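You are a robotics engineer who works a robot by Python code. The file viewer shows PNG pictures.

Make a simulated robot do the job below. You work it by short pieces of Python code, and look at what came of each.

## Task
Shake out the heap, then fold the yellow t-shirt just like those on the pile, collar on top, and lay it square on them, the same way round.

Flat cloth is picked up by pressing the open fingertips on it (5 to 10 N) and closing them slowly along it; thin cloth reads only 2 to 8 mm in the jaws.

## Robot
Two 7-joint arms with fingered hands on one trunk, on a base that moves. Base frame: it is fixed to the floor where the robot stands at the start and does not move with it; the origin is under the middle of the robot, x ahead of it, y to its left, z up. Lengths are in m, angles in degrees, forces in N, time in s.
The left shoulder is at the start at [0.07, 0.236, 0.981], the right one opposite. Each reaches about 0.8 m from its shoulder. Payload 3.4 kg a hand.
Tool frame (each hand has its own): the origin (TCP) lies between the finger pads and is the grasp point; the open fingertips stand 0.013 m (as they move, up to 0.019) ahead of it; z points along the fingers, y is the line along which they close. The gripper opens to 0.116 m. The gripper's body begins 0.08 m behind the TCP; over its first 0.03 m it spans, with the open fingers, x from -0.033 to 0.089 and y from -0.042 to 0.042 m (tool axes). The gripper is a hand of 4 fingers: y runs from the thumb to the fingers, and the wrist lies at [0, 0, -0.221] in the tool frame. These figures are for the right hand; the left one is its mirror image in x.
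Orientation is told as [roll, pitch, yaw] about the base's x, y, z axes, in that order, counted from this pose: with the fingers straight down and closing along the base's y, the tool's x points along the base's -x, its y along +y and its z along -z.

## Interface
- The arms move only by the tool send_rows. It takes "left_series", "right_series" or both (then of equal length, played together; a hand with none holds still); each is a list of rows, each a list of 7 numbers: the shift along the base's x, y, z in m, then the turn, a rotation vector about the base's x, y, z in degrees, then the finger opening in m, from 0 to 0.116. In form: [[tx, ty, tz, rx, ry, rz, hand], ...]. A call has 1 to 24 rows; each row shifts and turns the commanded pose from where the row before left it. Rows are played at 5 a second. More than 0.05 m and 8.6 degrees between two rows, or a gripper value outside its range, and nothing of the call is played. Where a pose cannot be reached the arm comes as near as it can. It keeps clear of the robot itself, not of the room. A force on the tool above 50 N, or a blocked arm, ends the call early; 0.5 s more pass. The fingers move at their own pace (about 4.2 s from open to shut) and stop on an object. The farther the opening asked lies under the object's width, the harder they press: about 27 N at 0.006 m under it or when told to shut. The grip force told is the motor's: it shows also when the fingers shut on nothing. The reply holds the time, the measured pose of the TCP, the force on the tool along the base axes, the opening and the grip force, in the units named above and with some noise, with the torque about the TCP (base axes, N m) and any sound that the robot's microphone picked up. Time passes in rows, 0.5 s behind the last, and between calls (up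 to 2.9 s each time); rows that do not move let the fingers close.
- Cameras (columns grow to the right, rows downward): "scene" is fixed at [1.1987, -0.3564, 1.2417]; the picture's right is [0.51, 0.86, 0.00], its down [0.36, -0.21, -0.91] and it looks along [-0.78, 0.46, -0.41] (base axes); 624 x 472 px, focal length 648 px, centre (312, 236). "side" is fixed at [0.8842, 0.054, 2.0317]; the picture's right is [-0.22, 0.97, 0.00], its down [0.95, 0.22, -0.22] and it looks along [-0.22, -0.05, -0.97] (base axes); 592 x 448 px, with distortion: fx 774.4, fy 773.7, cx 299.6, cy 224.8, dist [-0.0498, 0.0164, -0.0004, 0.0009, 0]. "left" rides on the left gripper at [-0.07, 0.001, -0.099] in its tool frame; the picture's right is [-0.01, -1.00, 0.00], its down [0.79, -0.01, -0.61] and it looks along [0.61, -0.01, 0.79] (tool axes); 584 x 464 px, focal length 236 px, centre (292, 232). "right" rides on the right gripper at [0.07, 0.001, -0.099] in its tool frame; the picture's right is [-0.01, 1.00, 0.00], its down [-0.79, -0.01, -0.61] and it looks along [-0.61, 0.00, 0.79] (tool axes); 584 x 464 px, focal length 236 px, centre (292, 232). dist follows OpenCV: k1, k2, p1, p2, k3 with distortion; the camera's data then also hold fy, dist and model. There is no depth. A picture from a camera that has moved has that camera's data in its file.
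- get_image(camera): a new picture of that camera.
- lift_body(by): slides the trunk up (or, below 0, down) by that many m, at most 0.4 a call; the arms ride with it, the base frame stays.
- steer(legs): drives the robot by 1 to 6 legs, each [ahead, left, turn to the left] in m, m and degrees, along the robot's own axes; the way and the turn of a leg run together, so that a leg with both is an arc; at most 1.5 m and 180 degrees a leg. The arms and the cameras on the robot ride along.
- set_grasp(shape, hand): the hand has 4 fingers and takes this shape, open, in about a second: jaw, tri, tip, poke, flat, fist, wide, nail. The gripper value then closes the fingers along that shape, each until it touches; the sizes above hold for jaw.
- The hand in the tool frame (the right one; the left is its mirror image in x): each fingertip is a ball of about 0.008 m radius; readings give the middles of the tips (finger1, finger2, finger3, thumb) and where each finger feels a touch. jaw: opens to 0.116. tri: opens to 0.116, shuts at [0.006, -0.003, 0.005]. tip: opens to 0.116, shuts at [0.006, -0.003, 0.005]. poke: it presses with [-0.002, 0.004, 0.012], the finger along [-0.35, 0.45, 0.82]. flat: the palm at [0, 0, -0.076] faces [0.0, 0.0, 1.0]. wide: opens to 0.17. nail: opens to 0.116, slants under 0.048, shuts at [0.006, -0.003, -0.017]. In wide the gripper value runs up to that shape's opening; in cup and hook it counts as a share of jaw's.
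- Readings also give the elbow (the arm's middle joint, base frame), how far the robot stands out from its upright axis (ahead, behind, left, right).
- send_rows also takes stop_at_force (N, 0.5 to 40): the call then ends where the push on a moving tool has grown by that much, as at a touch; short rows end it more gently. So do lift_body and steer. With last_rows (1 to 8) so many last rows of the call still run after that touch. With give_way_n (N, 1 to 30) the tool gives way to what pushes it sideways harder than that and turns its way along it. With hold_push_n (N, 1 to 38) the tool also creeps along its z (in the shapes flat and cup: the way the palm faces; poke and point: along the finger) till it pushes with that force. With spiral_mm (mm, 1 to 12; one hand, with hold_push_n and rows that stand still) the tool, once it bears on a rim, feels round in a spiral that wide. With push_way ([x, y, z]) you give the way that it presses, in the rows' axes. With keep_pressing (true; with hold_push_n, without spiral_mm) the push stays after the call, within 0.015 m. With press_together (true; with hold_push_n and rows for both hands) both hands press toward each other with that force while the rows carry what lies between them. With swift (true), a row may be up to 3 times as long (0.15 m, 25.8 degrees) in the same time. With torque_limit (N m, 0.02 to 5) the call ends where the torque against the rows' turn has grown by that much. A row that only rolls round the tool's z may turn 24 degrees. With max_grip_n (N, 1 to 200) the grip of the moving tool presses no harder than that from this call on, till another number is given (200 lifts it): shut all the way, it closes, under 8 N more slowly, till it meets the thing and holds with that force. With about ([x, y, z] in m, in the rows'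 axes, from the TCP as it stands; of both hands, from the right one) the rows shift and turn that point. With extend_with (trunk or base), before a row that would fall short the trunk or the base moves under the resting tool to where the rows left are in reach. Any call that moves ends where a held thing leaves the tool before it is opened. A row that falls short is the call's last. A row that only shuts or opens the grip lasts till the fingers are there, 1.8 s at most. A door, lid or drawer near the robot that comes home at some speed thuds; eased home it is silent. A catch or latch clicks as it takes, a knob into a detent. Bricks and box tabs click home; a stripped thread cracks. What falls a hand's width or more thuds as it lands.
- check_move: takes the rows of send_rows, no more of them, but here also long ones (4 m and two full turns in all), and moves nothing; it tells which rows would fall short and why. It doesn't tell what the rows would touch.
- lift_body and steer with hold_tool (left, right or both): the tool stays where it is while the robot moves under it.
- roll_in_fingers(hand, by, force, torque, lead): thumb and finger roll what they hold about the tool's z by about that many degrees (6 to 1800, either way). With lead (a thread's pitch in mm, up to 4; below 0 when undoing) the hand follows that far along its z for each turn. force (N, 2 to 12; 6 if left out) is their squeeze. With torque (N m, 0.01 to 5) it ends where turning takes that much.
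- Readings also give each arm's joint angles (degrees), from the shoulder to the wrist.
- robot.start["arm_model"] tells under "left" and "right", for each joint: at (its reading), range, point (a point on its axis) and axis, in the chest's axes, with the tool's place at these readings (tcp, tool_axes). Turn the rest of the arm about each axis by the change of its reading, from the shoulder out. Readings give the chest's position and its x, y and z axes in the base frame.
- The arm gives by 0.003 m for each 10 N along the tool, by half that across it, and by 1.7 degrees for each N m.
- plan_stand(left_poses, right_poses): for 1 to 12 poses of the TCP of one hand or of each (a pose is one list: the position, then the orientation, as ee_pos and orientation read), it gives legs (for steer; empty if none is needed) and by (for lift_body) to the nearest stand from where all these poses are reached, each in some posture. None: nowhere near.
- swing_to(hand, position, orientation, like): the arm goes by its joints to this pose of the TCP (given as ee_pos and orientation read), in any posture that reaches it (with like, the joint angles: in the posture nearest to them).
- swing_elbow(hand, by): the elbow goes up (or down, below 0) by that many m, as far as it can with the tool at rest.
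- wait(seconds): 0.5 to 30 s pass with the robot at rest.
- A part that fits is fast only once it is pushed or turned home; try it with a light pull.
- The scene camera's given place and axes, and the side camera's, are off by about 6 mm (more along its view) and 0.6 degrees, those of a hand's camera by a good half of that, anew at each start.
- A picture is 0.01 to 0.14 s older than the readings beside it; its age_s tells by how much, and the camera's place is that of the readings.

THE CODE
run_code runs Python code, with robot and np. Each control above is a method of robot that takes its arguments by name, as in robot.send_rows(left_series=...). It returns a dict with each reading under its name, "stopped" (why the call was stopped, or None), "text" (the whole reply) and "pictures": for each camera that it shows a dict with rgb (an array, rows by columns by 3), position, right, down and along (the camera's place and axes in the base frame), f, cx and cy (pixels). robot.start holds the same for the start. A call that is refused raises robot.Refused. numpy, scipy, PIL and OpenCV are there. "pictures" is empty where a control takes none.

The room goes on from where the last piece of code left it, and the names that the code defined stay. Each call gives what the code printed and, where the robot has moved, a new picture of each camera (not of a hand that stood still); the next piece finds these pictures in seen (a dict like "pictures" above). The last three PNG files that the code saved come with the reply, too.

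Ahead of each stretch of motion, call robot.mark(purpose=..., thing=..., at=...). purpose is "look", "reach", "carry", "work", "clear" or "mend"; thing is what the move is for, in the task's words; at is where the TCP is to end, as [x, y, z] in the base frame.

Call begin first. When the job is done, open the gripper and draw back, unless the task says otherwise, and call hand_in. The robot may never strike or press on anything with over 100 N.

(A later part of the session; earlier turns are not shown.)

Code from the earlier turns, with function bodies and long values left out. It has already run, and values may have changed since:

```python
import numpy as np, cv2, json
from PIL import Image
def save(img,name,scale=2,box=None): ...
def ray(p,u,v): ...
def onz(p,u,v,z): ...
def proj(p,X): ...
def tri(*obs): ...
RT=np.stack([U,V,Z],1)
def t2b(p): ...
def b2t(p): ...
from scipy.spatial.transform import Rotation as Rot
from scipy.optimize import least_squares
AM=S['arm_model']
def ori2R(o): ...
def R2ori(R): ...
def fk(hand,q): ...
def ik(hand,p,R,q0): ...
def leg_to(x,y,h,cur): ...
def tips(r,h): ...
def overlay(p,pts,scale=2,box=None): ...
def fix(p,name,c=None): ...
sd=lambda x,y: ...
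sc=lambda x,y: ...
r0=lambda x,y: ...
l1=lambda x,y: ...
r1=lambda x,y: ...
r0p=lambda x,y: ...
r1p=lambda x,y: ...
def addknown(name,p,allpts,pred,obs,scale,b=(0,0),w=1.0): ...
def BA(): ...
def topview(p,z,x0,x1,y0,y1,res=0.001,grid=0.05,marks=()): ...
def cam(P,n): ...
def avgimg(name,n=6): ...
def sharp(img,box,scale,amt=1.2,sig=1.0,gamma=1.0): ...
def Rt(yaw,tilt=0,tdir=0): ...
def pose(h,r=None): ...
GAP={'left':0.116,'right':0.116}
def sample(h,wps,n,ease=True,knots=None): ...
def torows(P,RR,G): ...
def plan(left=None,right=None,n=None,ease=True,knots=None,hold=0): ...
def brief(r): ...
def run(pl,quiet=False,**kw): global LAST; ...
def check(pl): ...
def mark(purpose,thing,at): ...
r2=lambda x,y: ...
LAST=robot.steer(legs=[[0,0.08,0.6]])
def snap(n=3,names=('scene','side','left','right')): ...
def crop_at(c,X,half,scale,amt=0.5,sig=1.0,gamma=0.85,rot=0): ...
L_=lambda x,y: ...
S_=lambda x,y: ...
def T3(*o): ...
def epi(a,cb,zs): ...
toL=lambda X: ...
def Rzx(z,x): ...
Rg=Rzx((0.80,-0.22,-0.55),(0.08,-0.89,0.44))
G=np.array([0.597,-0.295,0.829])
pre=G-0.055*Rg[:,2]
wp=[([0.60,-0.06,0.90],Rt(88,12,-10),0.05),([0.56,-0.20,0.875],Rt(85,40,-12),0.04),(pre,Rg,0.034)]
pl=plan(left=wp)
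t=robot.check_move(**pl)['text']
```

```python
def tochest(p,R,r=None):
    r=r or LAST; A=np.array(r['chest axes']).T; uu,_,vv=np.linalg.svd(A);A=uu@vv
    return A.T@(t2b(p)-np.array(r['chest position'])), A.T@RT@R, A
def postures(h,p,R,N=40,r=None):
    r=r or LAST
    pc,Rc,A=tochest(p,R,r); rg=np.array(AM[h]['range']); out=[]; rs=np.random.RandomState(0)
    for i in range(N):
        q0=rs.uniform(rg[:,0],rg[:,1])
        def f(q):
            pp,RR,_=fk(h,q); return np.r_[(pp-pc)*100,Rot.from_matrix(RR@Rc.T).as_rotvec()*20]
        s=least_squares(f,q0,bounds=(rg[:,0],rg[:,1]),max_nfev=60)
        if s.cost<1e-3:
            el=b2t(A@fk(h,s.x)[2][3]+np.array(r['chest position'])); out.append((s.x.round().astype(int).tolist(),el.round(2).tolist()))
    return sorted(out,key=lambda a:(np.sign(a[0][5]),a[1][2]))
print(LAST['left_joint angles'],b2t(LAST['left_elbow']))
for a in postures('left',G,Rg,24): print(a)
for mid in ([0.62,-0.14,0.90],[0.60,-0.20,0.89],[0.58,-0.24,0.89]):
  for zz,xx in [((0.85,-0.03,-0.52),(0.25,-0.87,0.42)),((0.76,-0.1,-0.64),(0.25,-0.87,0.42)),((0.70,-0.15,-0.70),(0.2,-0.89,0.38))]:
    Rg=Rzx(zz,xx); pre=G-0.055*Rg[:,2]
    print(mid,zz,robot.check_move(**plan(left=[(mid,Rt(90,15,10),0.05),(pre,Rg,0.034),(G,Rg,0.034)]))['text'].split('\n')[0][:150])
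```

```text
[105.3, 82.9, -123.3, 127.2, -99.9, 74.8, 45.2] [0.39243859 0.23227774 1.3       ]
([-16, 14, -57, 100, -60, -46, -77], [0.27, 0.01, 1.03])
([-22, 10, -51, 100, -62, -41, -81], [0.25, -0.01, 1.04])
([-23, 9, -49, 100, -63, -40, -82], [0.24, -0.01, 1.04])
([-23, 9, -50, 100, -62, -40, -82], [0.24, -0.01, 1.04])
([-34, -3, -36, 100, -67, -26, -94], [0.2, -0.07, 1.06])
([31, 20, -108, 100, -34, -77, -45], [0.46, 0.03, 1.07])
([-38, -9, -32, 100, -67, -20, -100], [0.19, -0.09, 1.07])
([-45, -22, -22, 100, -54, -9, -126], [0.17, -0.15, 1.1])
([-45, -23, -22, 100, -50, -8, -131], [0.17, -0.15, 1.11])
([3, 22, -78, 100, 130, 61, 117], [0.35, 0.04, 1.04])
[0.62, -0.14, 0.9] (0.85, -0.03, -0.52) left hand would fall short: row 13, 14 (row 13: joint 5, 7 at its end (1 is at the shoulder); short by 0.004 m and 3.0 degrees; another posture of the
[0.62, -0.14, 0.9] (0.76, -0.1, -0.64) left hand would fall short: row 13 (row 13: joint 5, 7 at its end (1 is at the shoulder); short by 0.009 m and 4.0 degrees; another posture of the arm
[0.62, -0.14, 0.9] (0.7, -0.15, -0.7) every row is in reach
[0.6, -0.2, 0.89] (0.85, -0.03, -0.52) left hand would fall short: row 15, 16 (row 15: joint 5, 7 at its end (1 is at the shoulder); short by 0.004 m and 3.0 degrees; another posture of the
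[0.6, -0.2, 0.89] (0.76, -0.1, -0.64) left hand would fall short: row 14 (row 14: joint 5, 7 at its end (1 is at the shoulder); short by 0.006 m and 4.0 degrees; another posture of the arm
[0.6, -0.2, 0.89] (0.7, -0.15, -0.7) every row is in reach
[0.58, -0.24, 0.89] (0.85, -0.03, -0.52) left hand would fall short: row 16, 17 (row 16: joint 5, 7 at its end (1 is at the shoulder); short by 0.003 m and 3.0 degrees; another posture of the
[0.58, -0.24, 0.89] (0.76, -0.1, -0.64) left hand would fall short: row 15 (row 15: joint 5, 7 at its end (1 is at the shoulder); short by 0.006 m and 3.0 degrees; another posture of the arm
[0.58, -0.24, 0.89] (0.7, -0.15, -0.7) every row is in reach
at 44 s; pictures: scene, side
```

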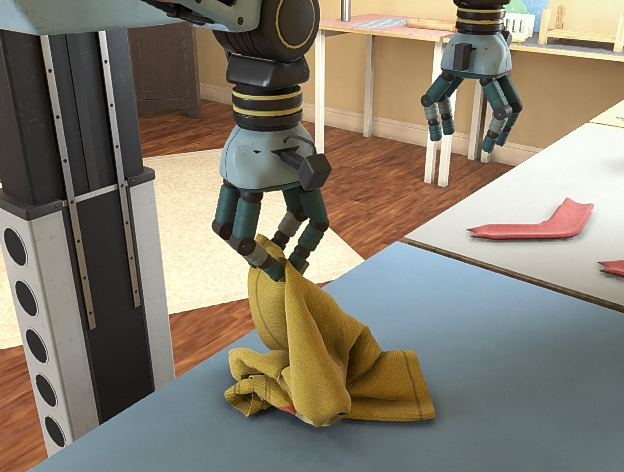

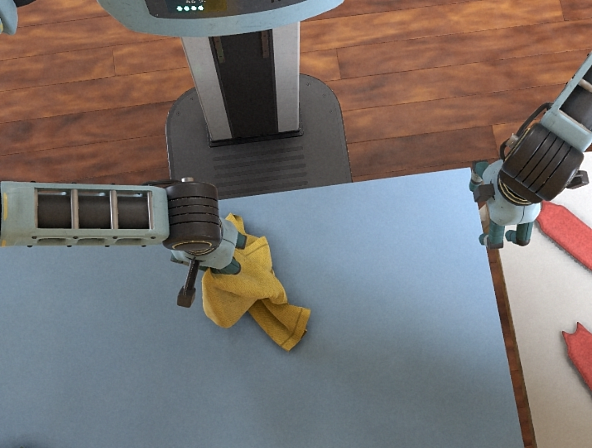

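```python
Rg=Rzx((0.70,-0.15,-0.70),(0.2,-0.89,0.38)); hdir=np.array([0.88,-0.05,-0.47]); pre=G-0.05*hdir
wp=[([0.60,-0.17,0.89],Rt(90,15,10),0.05),(pre,Rg,0.034)]
check(plan(left=wp+[(G,Rg,0.034)]))
pl=plan(left=wp); t=robot.check_move(**pl)['text']; print(len(pl['left_series']),t)
if 'fall short' not in t:
    mark('reach','second hem corner of the yellow t-shirt',pre); run(pl)
    C=snap()
    Image.fromarray(sharp(C['left']['rgb'],(170,90,420,300),4,2.0,1.3)).save('a.png')
    print(tips(LAST,'left')@RT)
```

```text
15 rows: every row is in reach
left fingertips at the last pose, as now bent (base frame): [[0.637, -0.074, 0.796], [0.657, -0.103, 0.81], [0.694, -0.056, 0.857], [0.675, -0.026, 0.842]]
13 every row is in reach
left fingertips at the last pose, as now bent (base frame): [[0.595, -0.087, 0.819], [0.615, -0.117, 0.833], [0.652, -0.069, 0.88], [0.633, -0.04, 0.865]]
t 47.2 stopped None
left [ 0.5533 -0.2958  0.8535] z [ 0.69 -0.14 -0.71] y [-0.69 -0.4  -0.6 ] F [-1.5  1.1 -2.9] gap 0.0338 grip 0.0 q [71, -9, -141, 111, -164, 90, 172]
right [ 0.6199 -0.3512  0.9575] z [-0.  0. -1.] y [-0.34 -0.94 -0.  ] F [ 0.6 -0.  -0.6] gap 0.0109 grip 27.5 q [96, 30, -118, 118, -98, 65, 18]
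  | left joints allow a turn about the tool's z of: [350.0, 0.0]
[[ 0.53489114 -0.28847833  0.82762705]
 [ 0.54328135 -0.32313202  0.84189927]
 [ 0.57771618 -0.30338474  0.87180708]
 [ 0.57035222 -0.26995007  0.85750655]]
at 48 s; pictures: scene, left, side, a.png
```

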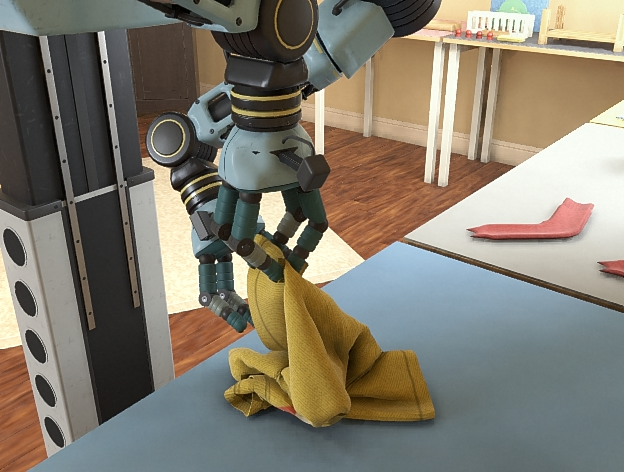

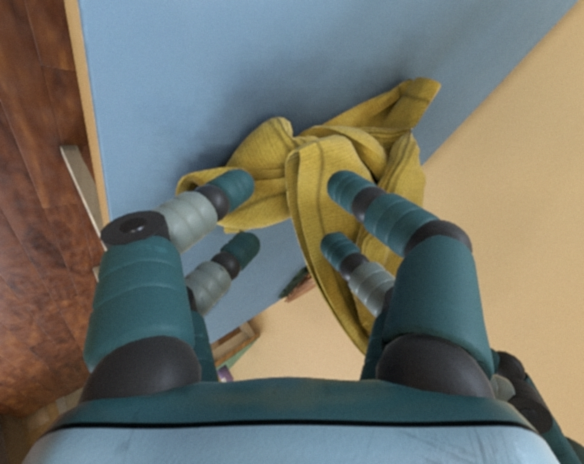

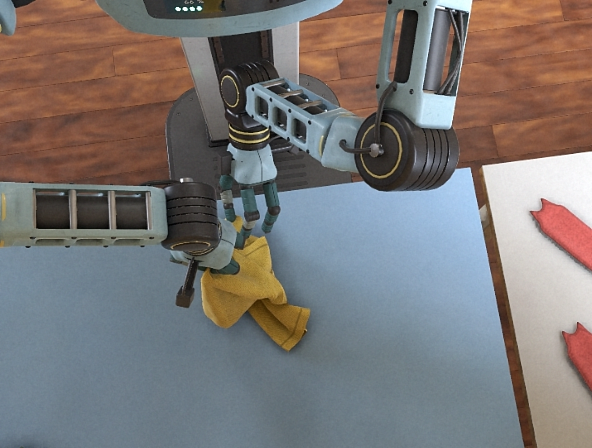

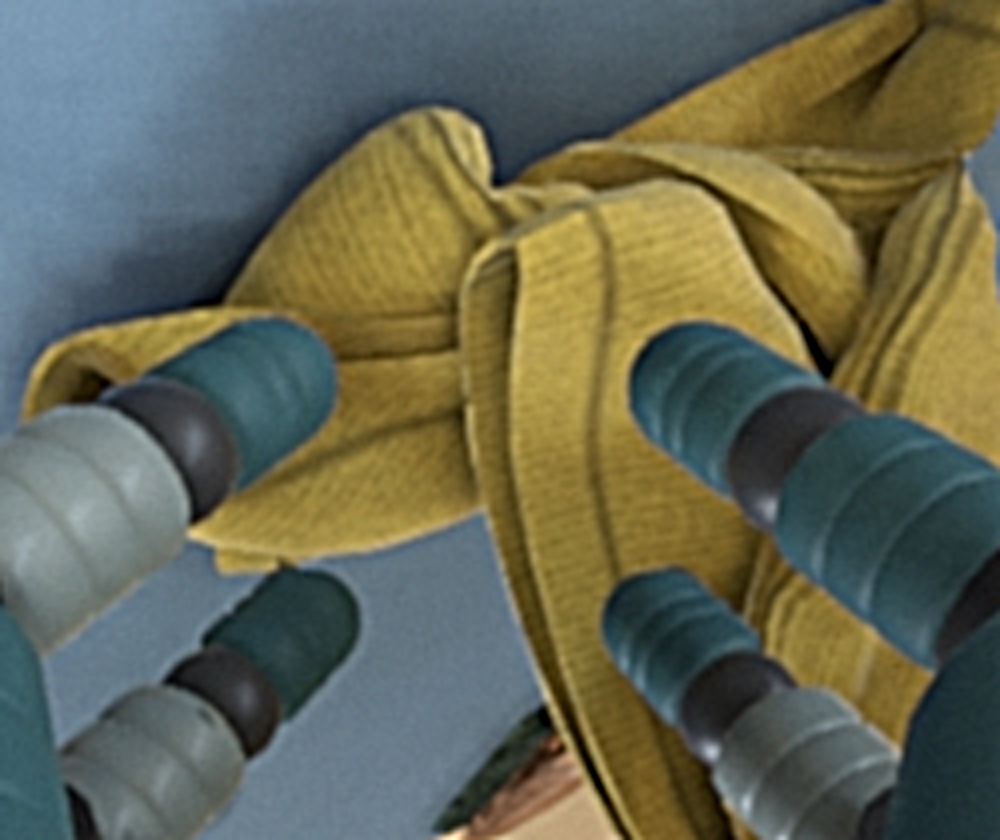

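```python
G=np.array([0.603,-0.299,0.828])
pl=plan(left=[(G,Rg,0.034)],n=5); 
pl['left_series']+=[[0,0,0,0,0,0,0.02],[0,0,0,0,0,0,0.008],[0,0,0,0,0,0,0.0],[0,0,0,0,0,0,0.0]]
print(robot.check_move(**pl)['text'])
mark('reach','second hem corner of the yellow t-shirt',G)
run(pl)
print([l for l in LAST['text'].split('\n') if 'left_finger' in l or 'touch' in l])
C=snap()
Image.fromarray(sharp(C['left']['rgb'],(170,90,420,300),4,2.0,1.3)).save('a.png')
```

```text
left hand would fall short: row 2 (row 2: joint 5, 7 at its end (1 is at the shoulder); short by 0.013 m and 1.0 degrees; another posture of the arm reaches the last pose; with extend_with the robot looks for a place from which the rows are in reach)
left fingertips at the last pose, as now bent (base frame): [[0.65, -0.065, 0.801], [0.669, -0.094, 0.816], [0.694, -0.062, 0.846], [0.675, -0.033, 0.831]]
t 48.9 stopped None
left [ 0.5604 -0.2963  0.8501] z [ 0.69 -0.14 -0.71] y [-0.69 -0.4  -0.6 ] F [-2.2  0.8 -3. ] gap 0.0338 grip 0.0 q [71, -8, -141, 110, -164, 89, 172]
right [ 0.6198 -0.3514  0.9576] z [-0.    0.01 -1.  ] y [-0.34 -0.94 -0.01] F [ 0.4  0.  -0.7] gap 0.0109 grip 27.3 q [96, 30, -118, 118, -98, 65, 18]
  | left hand out of reach, approached as far as the arm can: row 2 (row 2: joint 5, 7 at its end (1 is at the shoulder); short by 0.013 m and 1.0 degrees)
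  | left joints allow a turn about the tool's z of: [350.0, 0.0]
['left_finger_gap: 0.0338', 'left_fingertips: [[-0.02, 0.0253, 0.0045], [0.0184, 0.0249, 0.005], [0.0187, -0.0248, 0.0051], [-0.0184, -0.0246, 0.0055]]']
at 49 s; pictures: scene, left, side, a.png
```

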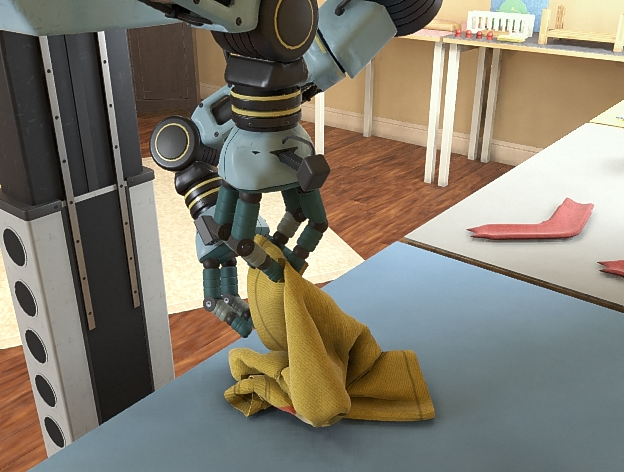

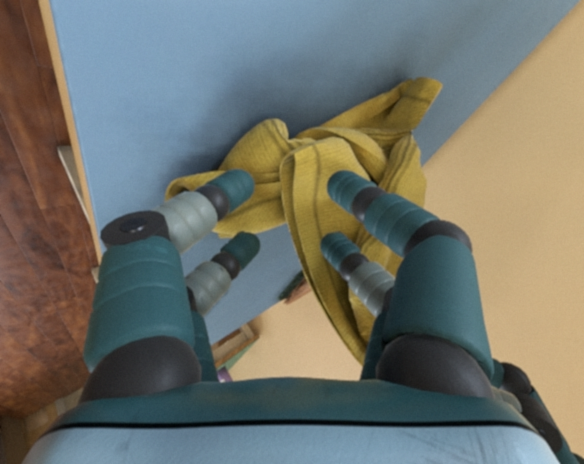

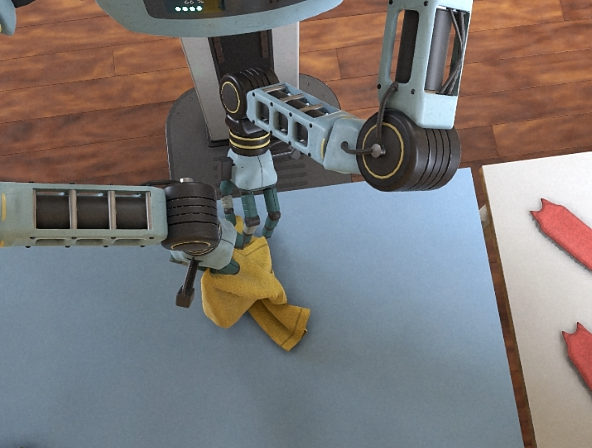

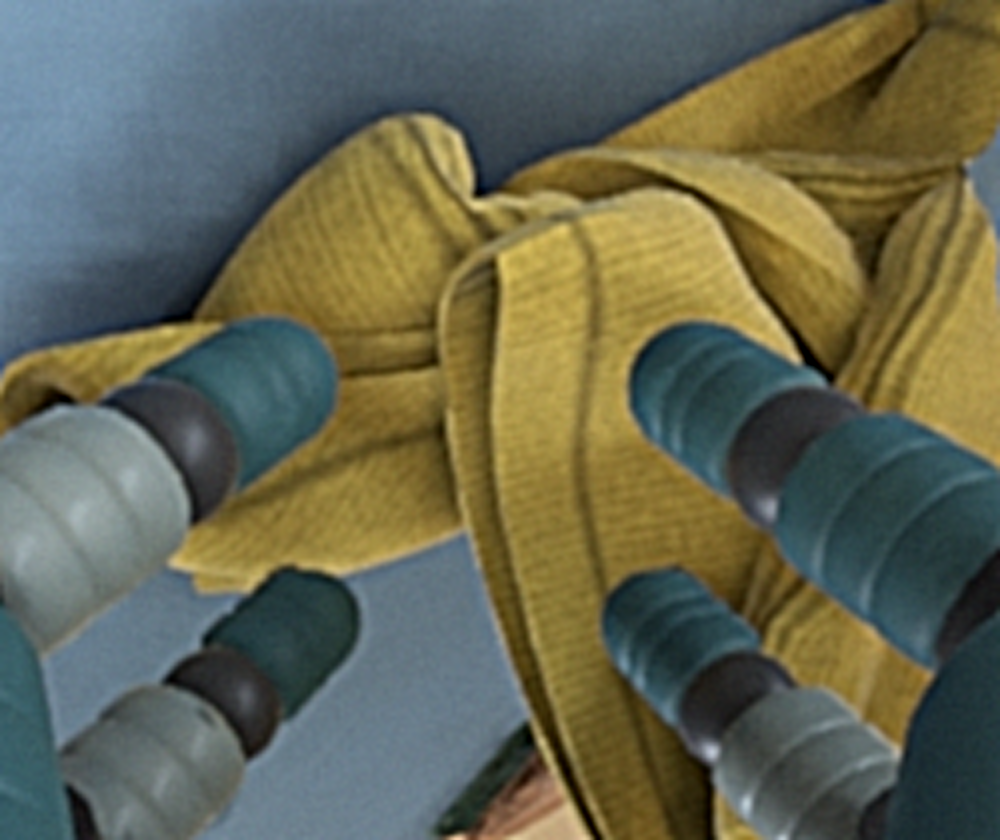

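```python
GAP['left']=0.034
def ok(pl):
    t=robot.check_move(**{k:v[:24] for k,v in pl.items()})['text']; return ('fall short' not in t), t.split('\n')[0]
def go(pl,purpose,thing,at,**kw):
    o,t=ok(pl)
    if not o: print('NOT RUN:',t); return None
    mark(purpose,thing,at); return run(pl,**kw)
for roll in (0,4,8,-4):
  for pit in (0,4,8):
    Rn=Rg@Rot.from_euler('z',-roll,degrees=True).as_matrix()@Rot.from_euler('x',-pit,degrees=True).as_matrix()
    print(roll,pit,Rn[:,2].round(2),Rn[:,0].round(2),[ok(plan(left=[(G,Rn,0.034)],n=n,ease=False))[0] for n in (3,4,5,7)])
```

```text
0 0 [ 0.7  -0.15 -0.7 ] [ 0.2  -0.9   0.39] [True, True, True, True]
0 4 [ 0.65 -0.18 -0.74] [ 0.2  -0.9   0.39] [True, True, True, True]
0 8 [ 0.6  -0.21 -0.78] [ 0.2  -0.9   0.39] [True, True, True, True]
4 0 [ 0.7  -0.15 -0.7 ] [ 0.24 -0.87  0.43] [False, False, False, False]
4 4 [ 0.65 -0.18 -0.74] [ 0.24 -0.87  0.43] [False, False, False, False]
4 8 [ 0.6  -0.21 -0.77] [ 0.24 -0.87  0.43] [True, True, True, True]
8 0 [ 0.7  -0.15 -0.7 ] [ 0.29 -0.83  0.47] [False, False, False, False]
8 4 [ 0.65 -0.19 -0.74] [ 0.29 -0.83  0.47] [False, False, False, False]
8 8 [ 0.6  -0.22 -0.77] [ 0.29 -0.83  0.47] [False, False, False, False]
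-4 0 [ 0.7  -0.15 -0.7 ] [ 0.15 -0.93  0.35] [True, True, True, True]
-4 4 [ 0.65 -0.17 -0.74] [ 0.15 -0.93  0.35] [True, True, True, True]
-4 8 [ 0.59 -0.2  -0.78] [ 0.15 -0.93  0.35] [True, True, True, True]
at 49 s; pictures: scene, side
```

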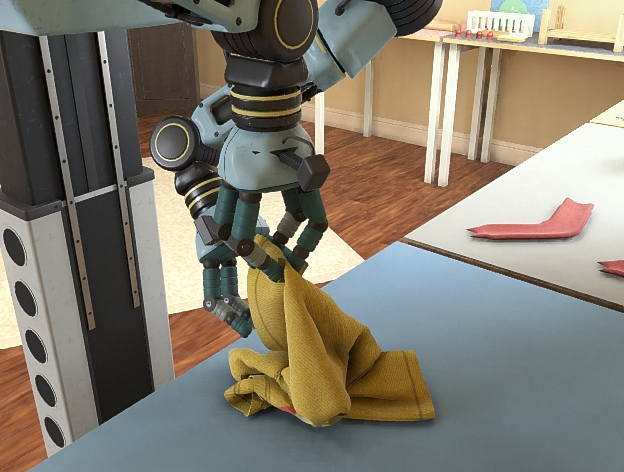

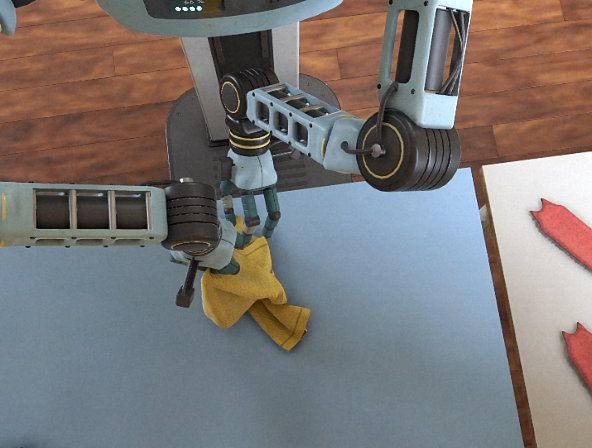

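```python
Rn=Rg@Rot.from_euler('z',1,degrees=True).as_matrix()@Rot.from_euler('x',-1,degrees=True).as_matrix()
pl=plan(left=[(G,Rn,0.034)],n=4,ease=False)
t=robot.check_move(**pl)['text']; print(t)
import re,ast
def endpos(t,h):
    l=[x for x in t.split('\n') if x.startswith(h+' fingertips')][0]
    return b2t(np.array(ast.literal_eval(l.split(': ')[1])).mean(0))
e=endpos(t,'left')-0.005*Rn[:,2]; print(e,G)
if np.linalg.norm(e-G)<0.004:
    pl['left_series']+=[[0,0,0,0,0,0,0.02],[0,0,0,0,0,0,0.008],[0,0,0,0,0,0,0.0],[0,0,0,0,0,0,0.0]]
    go(pl,'reach','second hem corner of the yellow t-shirt',G)
    print([l for l in LAST['text'].split('\n') if 'left_finger' in l or 'touch' in l])
    C=snap()
    Image.fromarray(sharp(C['left']['rgb'],(170,90,420,300),4,2.0,1.3)).save('a.png')
```

```text
every row is in reach
left fingertips at the last pose, as now bent (base frame): [[0.651, -0.066, 0.802], [0.67, -0.095, 0.817], [0.696, -0.065, 0.846], [0.677, -0.035, 0.832]]
[ 0.60352249 -0.29831965  0.82779799] [ 0.603 -0.299  0.828]
t 51.5 stopped None
left [ 0.603  -0.2987  0.8281] z [ 0.69 -0.15 -0.71] y [-0.7  -0.39 -0.59] F [-1.   0.1 -3.4] gap 0.0149 grip 27.3 q [74, -9, -144, 103, -164, 79, 172]
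right [ 0.6197 -0.3513  0.9576] z [-0.    0.01 -1.  ] y [-0.34 -0.94 -0.01] F [ 0.3  0.2 -0.5] gap 0.0109 grip 27.4 q [96, 30, -119, 118, -98, 65, 18]
  | left joints allow a turn about the tool's z of: [340.0, 0.0]
['left_finger_gap: 0.0149', 'left_fingertips: [[-0.0187, 0.0061, 0.0005], [0.0192, 0.0072, 0.0008], [0.0191, -0.0081, 0.0017], [-0.0191, -0.0103, 0.0017]]']
at 56 s; pictures: scene, left, side, a.png
```

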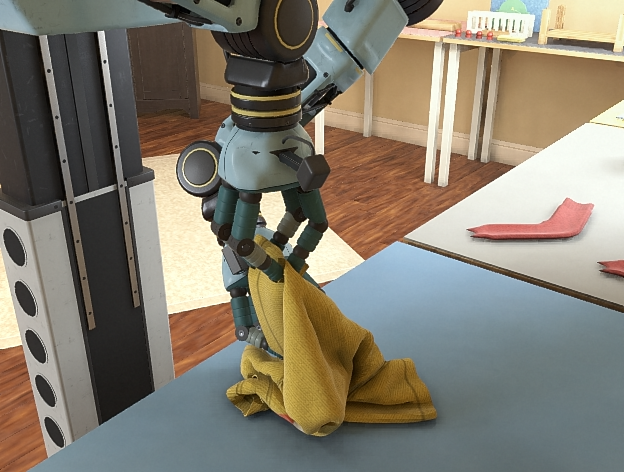

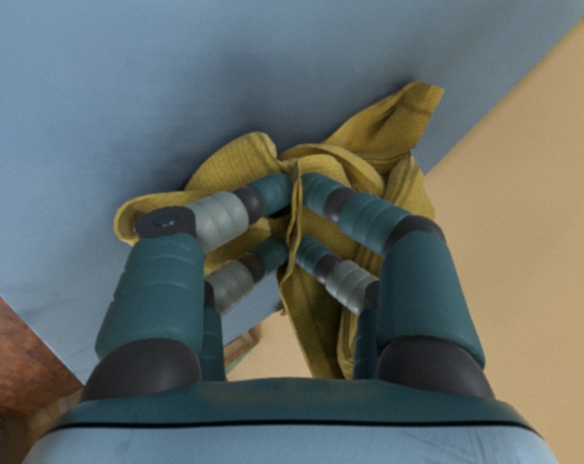

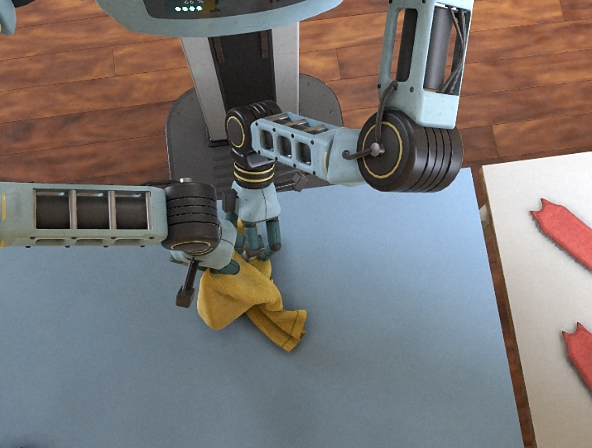

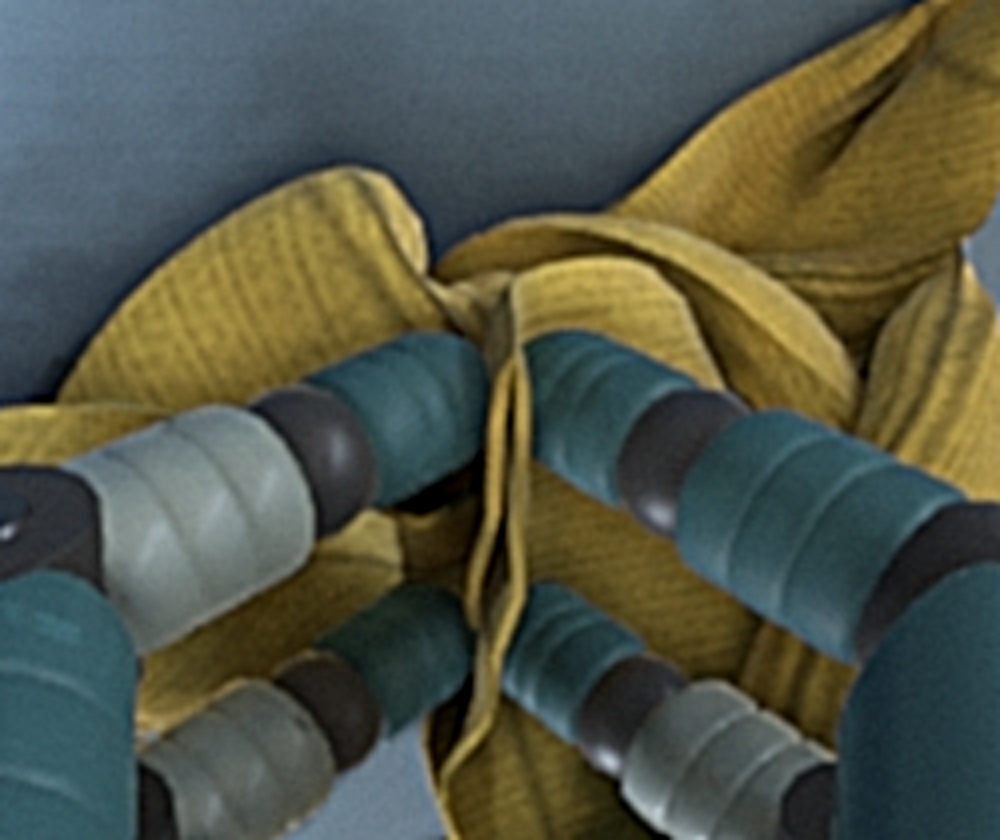

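```python
Lw=[([0.615,-0.262,0.90],Rt(90,35,0),0.0),([0.66,-0.235,1.02],Rt(90,28,0),0.0),([0.69,-0.22,1.13],Rt(90,25,0),0.0)]
Rw=[([0.645,-0.385,0.975],Rt(140,10,70),0.0),([0.675,-0.38,1.01],Rt(115,22,70),0.0),([0.69,-0.35,1.04],Rt(95,35,70),0.0)]
pl=plan(left=Lw,right=Rw,n=15,knots=[0.3,0.68,1])
a=sample('left',Lw,15,True,[0.3,0.68,1])[0];b=sample('right',Rw,15,True,[0.3,0.68,1])[0];print(np.linalg.norm(a-b,axis=1).round(3))
go(pl,'work','lift the yellow t-shirt by its hem',[0.69,-0.22,1.13])
```

```text
[0.141 0.14  0.141 0.144 0.146 0.147 0.145 0.144 0.143 0.144 0.147 0.15
 0.151 0.153 0.156 0.158]
t 63.4 stopped None
left [ 0.6909 -0.2202  1.1287] z [ 0.43 -0.01 -0.9 ] y [-0.9   0.01 -0.43] F [-0.4 -3.1 -6.5] gap 0.0134 grip 26.7 q [118, 30, -109, 125, -98, 73, 96]
right [ 0.6909 -0.3494  1.0414] z [ 0.19  0.54 -0.82] y [-0.97 -0.02 -0.24] F [-0.1  5.8  4. ] gap 0.0109 grip 27.7 q [93, 57, -108, 123, -93, 41, 58]
  | left joints allow a turn about the tool's z of: [260.0, -80.0]
  | right joints allow a turn about the tool's z of: [110.0, -230.0]
at 64 s; pictures: scene, right, left, side
```

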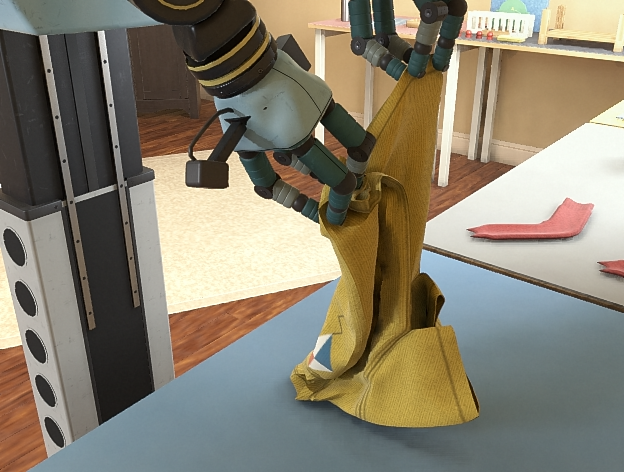

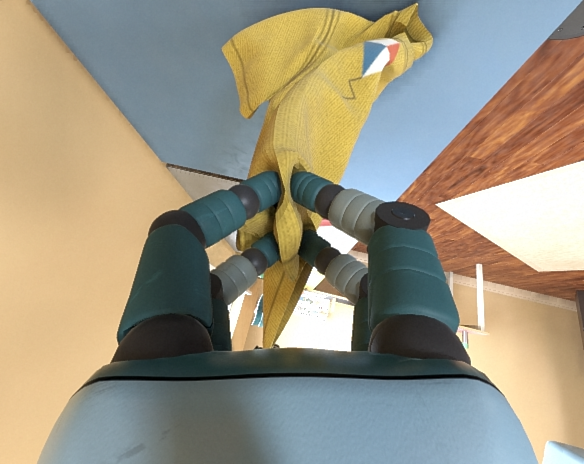

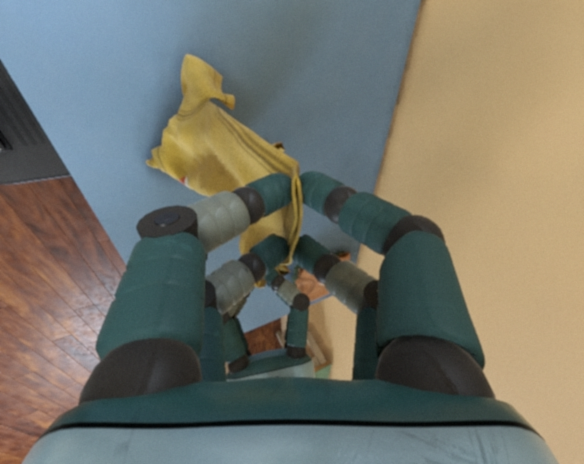

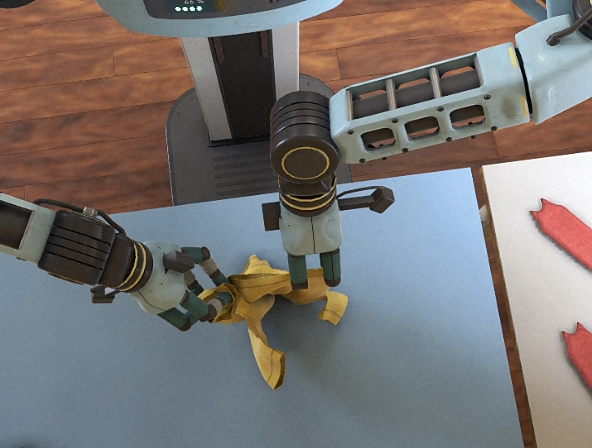

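```python
pl=plan(right=[([0.69,-0.346,1.042],Rt(95,35,70),0.035),([0.685,-0.42,1.05],Rt(92,48,82),0.06)],
        left=[([0.69,-0.22,1.129],Rt(90,25,0),0.0),([0.69,-0.21,1.20],Rt(90,28,0),0.0)],n=12,knots=[0.45,1],ease=False,hold=3)
go(pl,'clear','bunched hem of the yellow t-shirt',[0.685,-0.42,1.05])
C=snap()
Image.fromarray(sharp(C['scene']['rgb'],(240,0,520,440),2.4,0.3,gamma=0.85)).save('a.png')
Image.fromarray(sharp(C['right']['rgb'],(150,0,450,350),3,0.3)).save('b.png')
```

```text
t 68.8 stopped None
left [ 0.6895 -0.2099  1.2013] z [ 0.46 -0.   -0.89] y [-0.89 -0.   -0.46] F [-1.3 -0.5 -3.3] gap 0.0133 grip 27.0 q [126, 33, -103, 124, -89, 79, 91]
right [ 0.6847 -0.4201  1.0488] z [ 0.11  0.74 -0.67] y [-0.99  0.02 -0.13] F [ 1.3  4.6 -0.3] gap 0.059 grip 0.0 q [83, 74, -101, 117, -58, 42, 18]
  | left joints allow a turn about the tool's z of: [260.0, -80.0]
  | right joints allow a turn about the tool's z of: [170.0, -190.0]
at 73 s; pictures: scene, right, left, side, a.png, b.png
```

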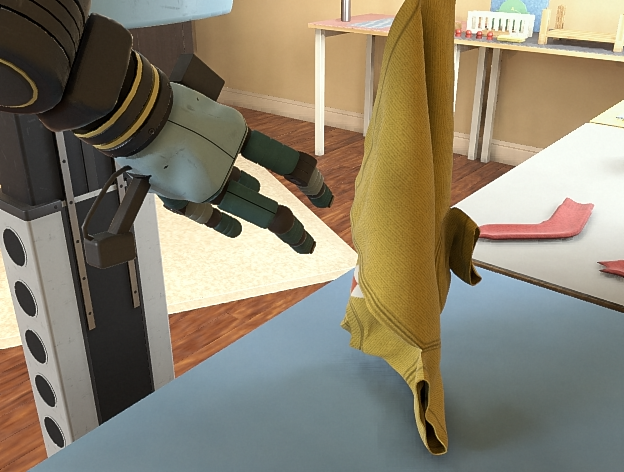

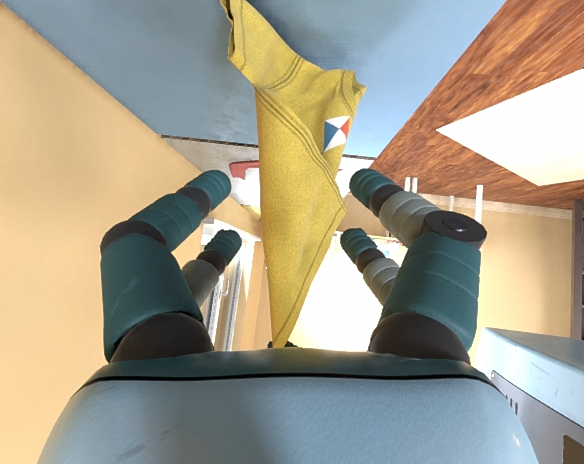

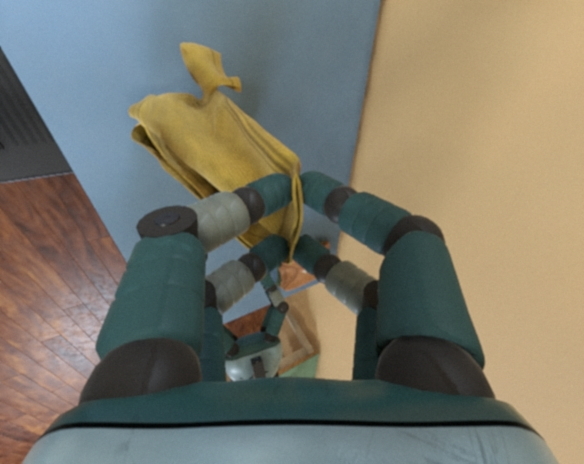

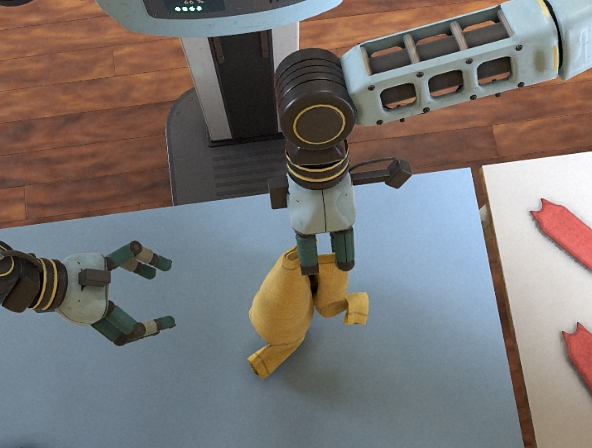

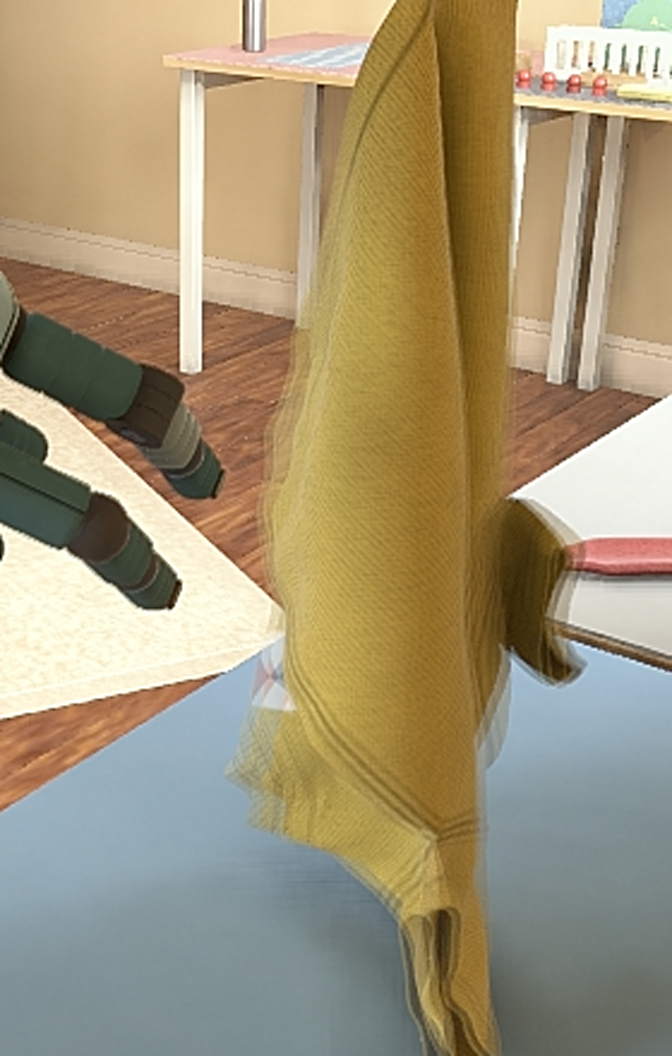

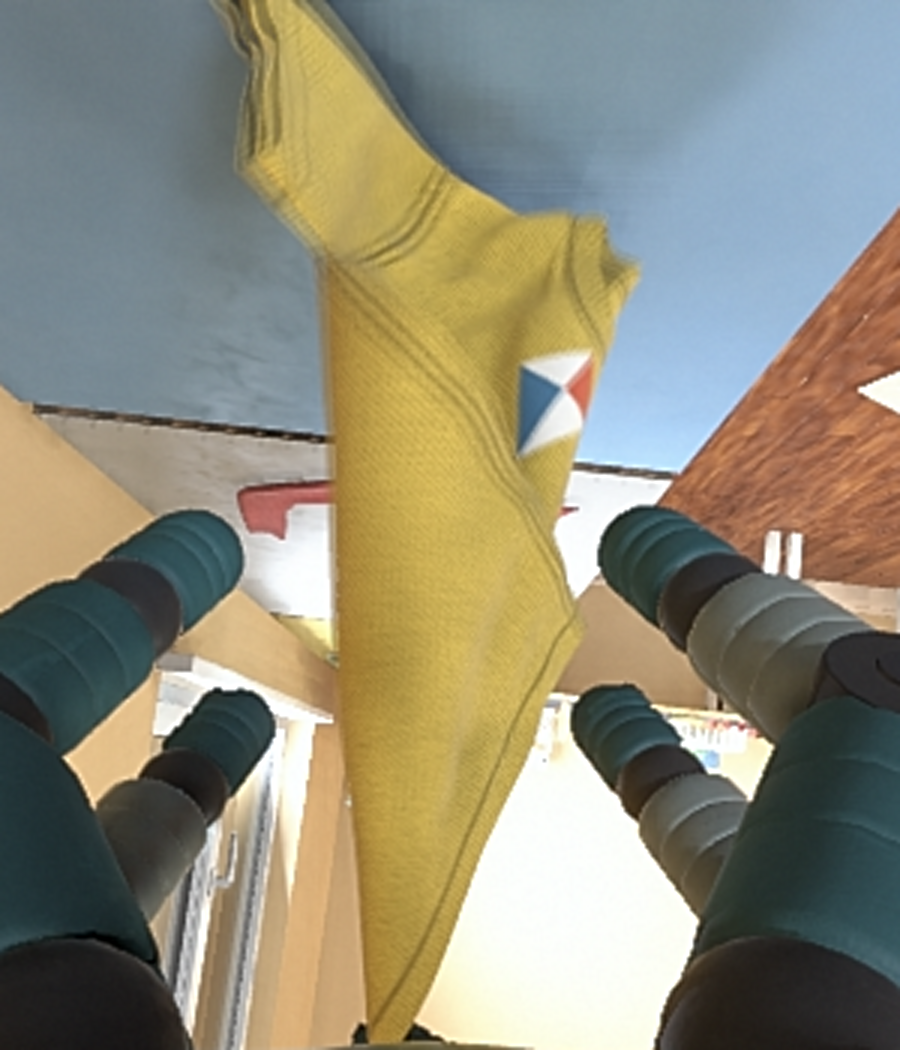

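```python
C=snap(1)
Image.fromarray(sharp(C['scene']['rgb'],(280,0,520,470),2.4,0.3,gamma=0.85)).save('a.png')
Image.fromarray(sharp(C['right']['rgb'],(200,0,400,350),3.2,0.3)).save('b.png')
Image.fromarray(sharp(C['left']['rgb'],(110,30,340,280),4,1.5,1.3)).save('c.png')
```

```text
at 74 s; pictures: a.png, b.png, c.png
```

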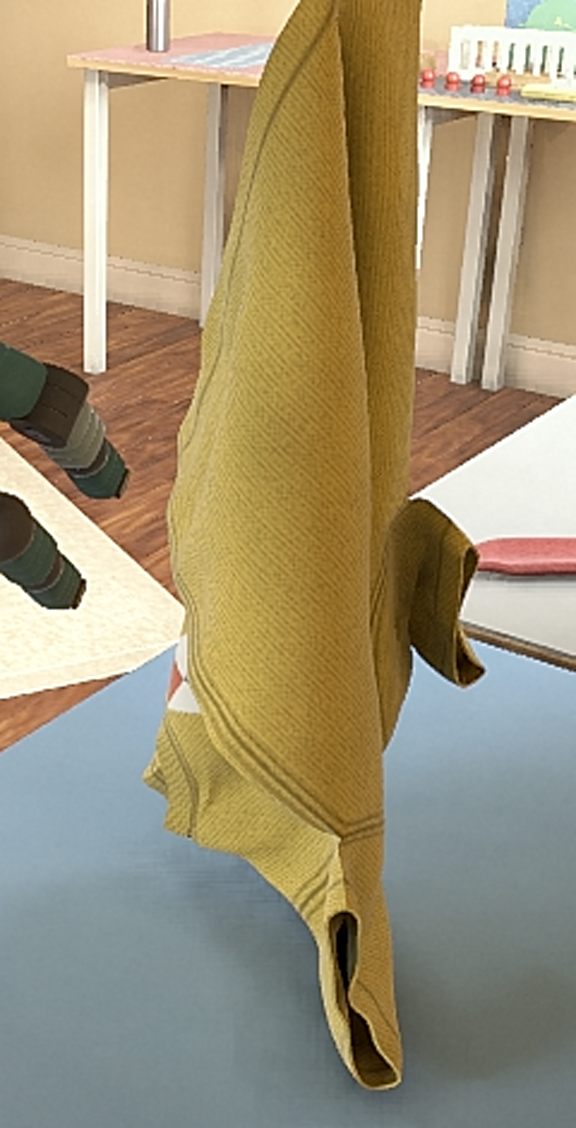

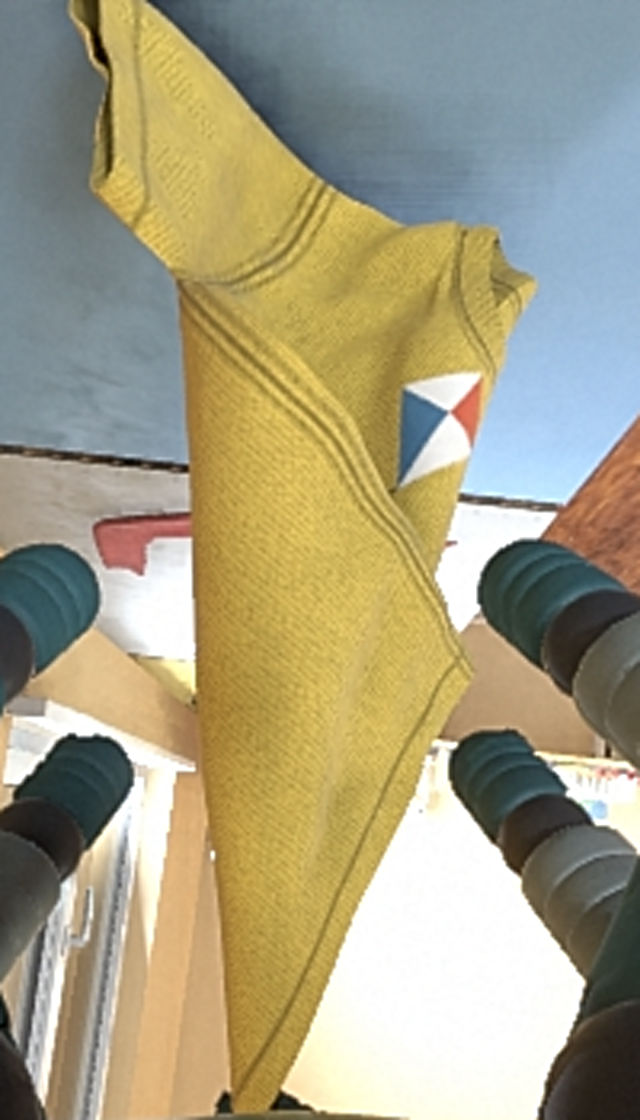

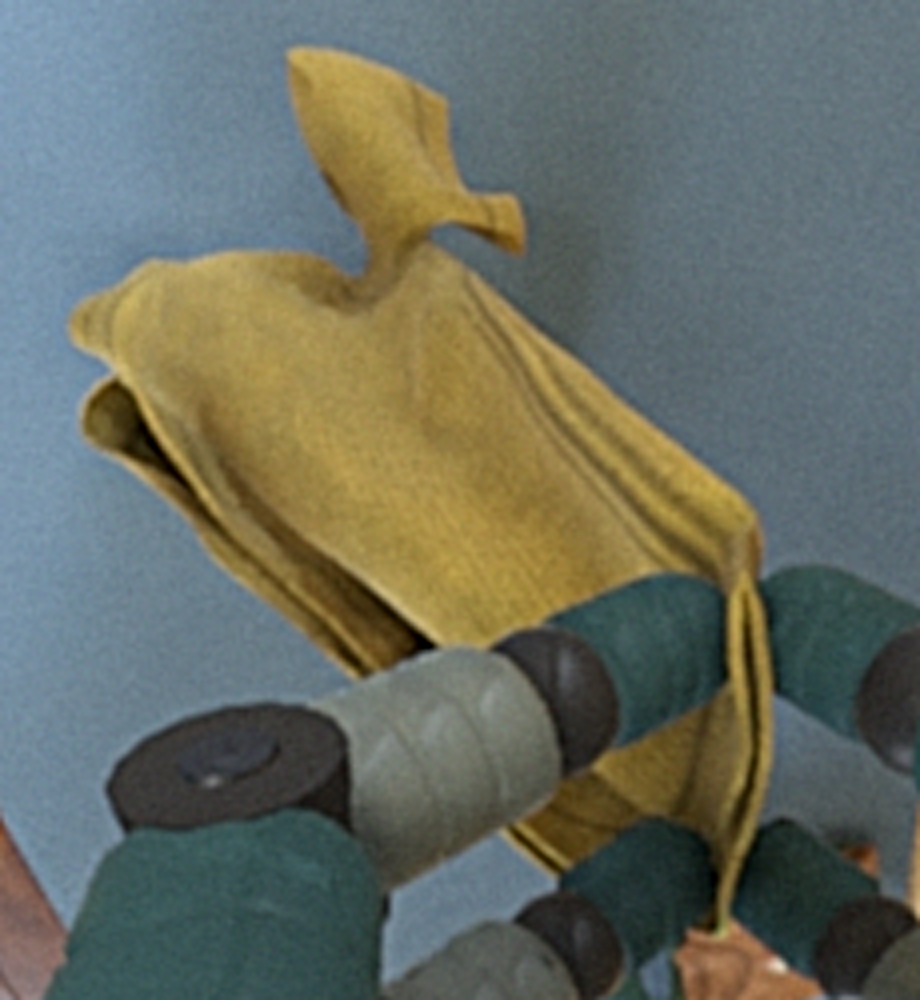

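```python
R_=lambda x,y:(C['right'],200+x/3.2,y/3.2)
L_=lambda x,y:(C['left'],110+x/4,30+y/4)
K_=lambda x,y:(C['scene'],280+x/2.4,y/2.4)
print('L',T3(R_(473,675),L_(110,378)),T3(R_(473,675),K_(180,435)),T3(R_(473,675),L_(85,420)))
print('armpit',T3(R_(182,282),K_(340,838)))
print('collar',T3(R_(536,285),K_(143,778)))
print('logo',T3(R_(449,413),K_(185,678)))
def ymask(img):
    h=cv2.cvtColor(img,cv2.COLOR_RGB2HSV); return (h[...,0]>18)&(h[...,0]<32)&(h[...,1]>140)&(h[...,2]>50)
for i in range(6):
    p=robot.get_image(camera='right')['pictures']['right']; m=ymask(p['rgb'])[195:225,300:350]
    xs=np.where(m.any(0))[0]; print(xs.max()+300, np.where(m[:,xs.max()])[0].mean()+195)
C2=snap(1)
Image.fromarray(crop_at(C2['side'],[0.66,-0.25,0.95],70,7)).save('a.png')
Image.fromarray(sharp(C2['left']['rgb'],(110,80,230,220),7,1.5,1.3)).save('c.png')
```

```text
L (array([ 0.6183, -0.2023,  0.9955]), array([0.0055, 0.0055])) (array([ 0.6144, -0.2101,  0.9969]), array([0.0006, 0.0006])) (array([ 0.6147, -0.21  ,  0.9974]), array([0.0005, 0.0005]))
armpit (array([ 0.7496, -0.2831,  0.8774]), array([0.0006, 0.0006]))
collar (array([ 0.6059, -0.2209,  0.8168]), array([0.001, 0.001]))
logo (array([ 0.6408, -0.2381,  0.8925]), array([0.0001, 0.0001]))
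345 210.0
345 210.0
345 210.0
345 210.0
345 210.0
345 210.0
box (215, 202, 355, 342) scale 7
at 74 s; pictures: a.png, c.png
```

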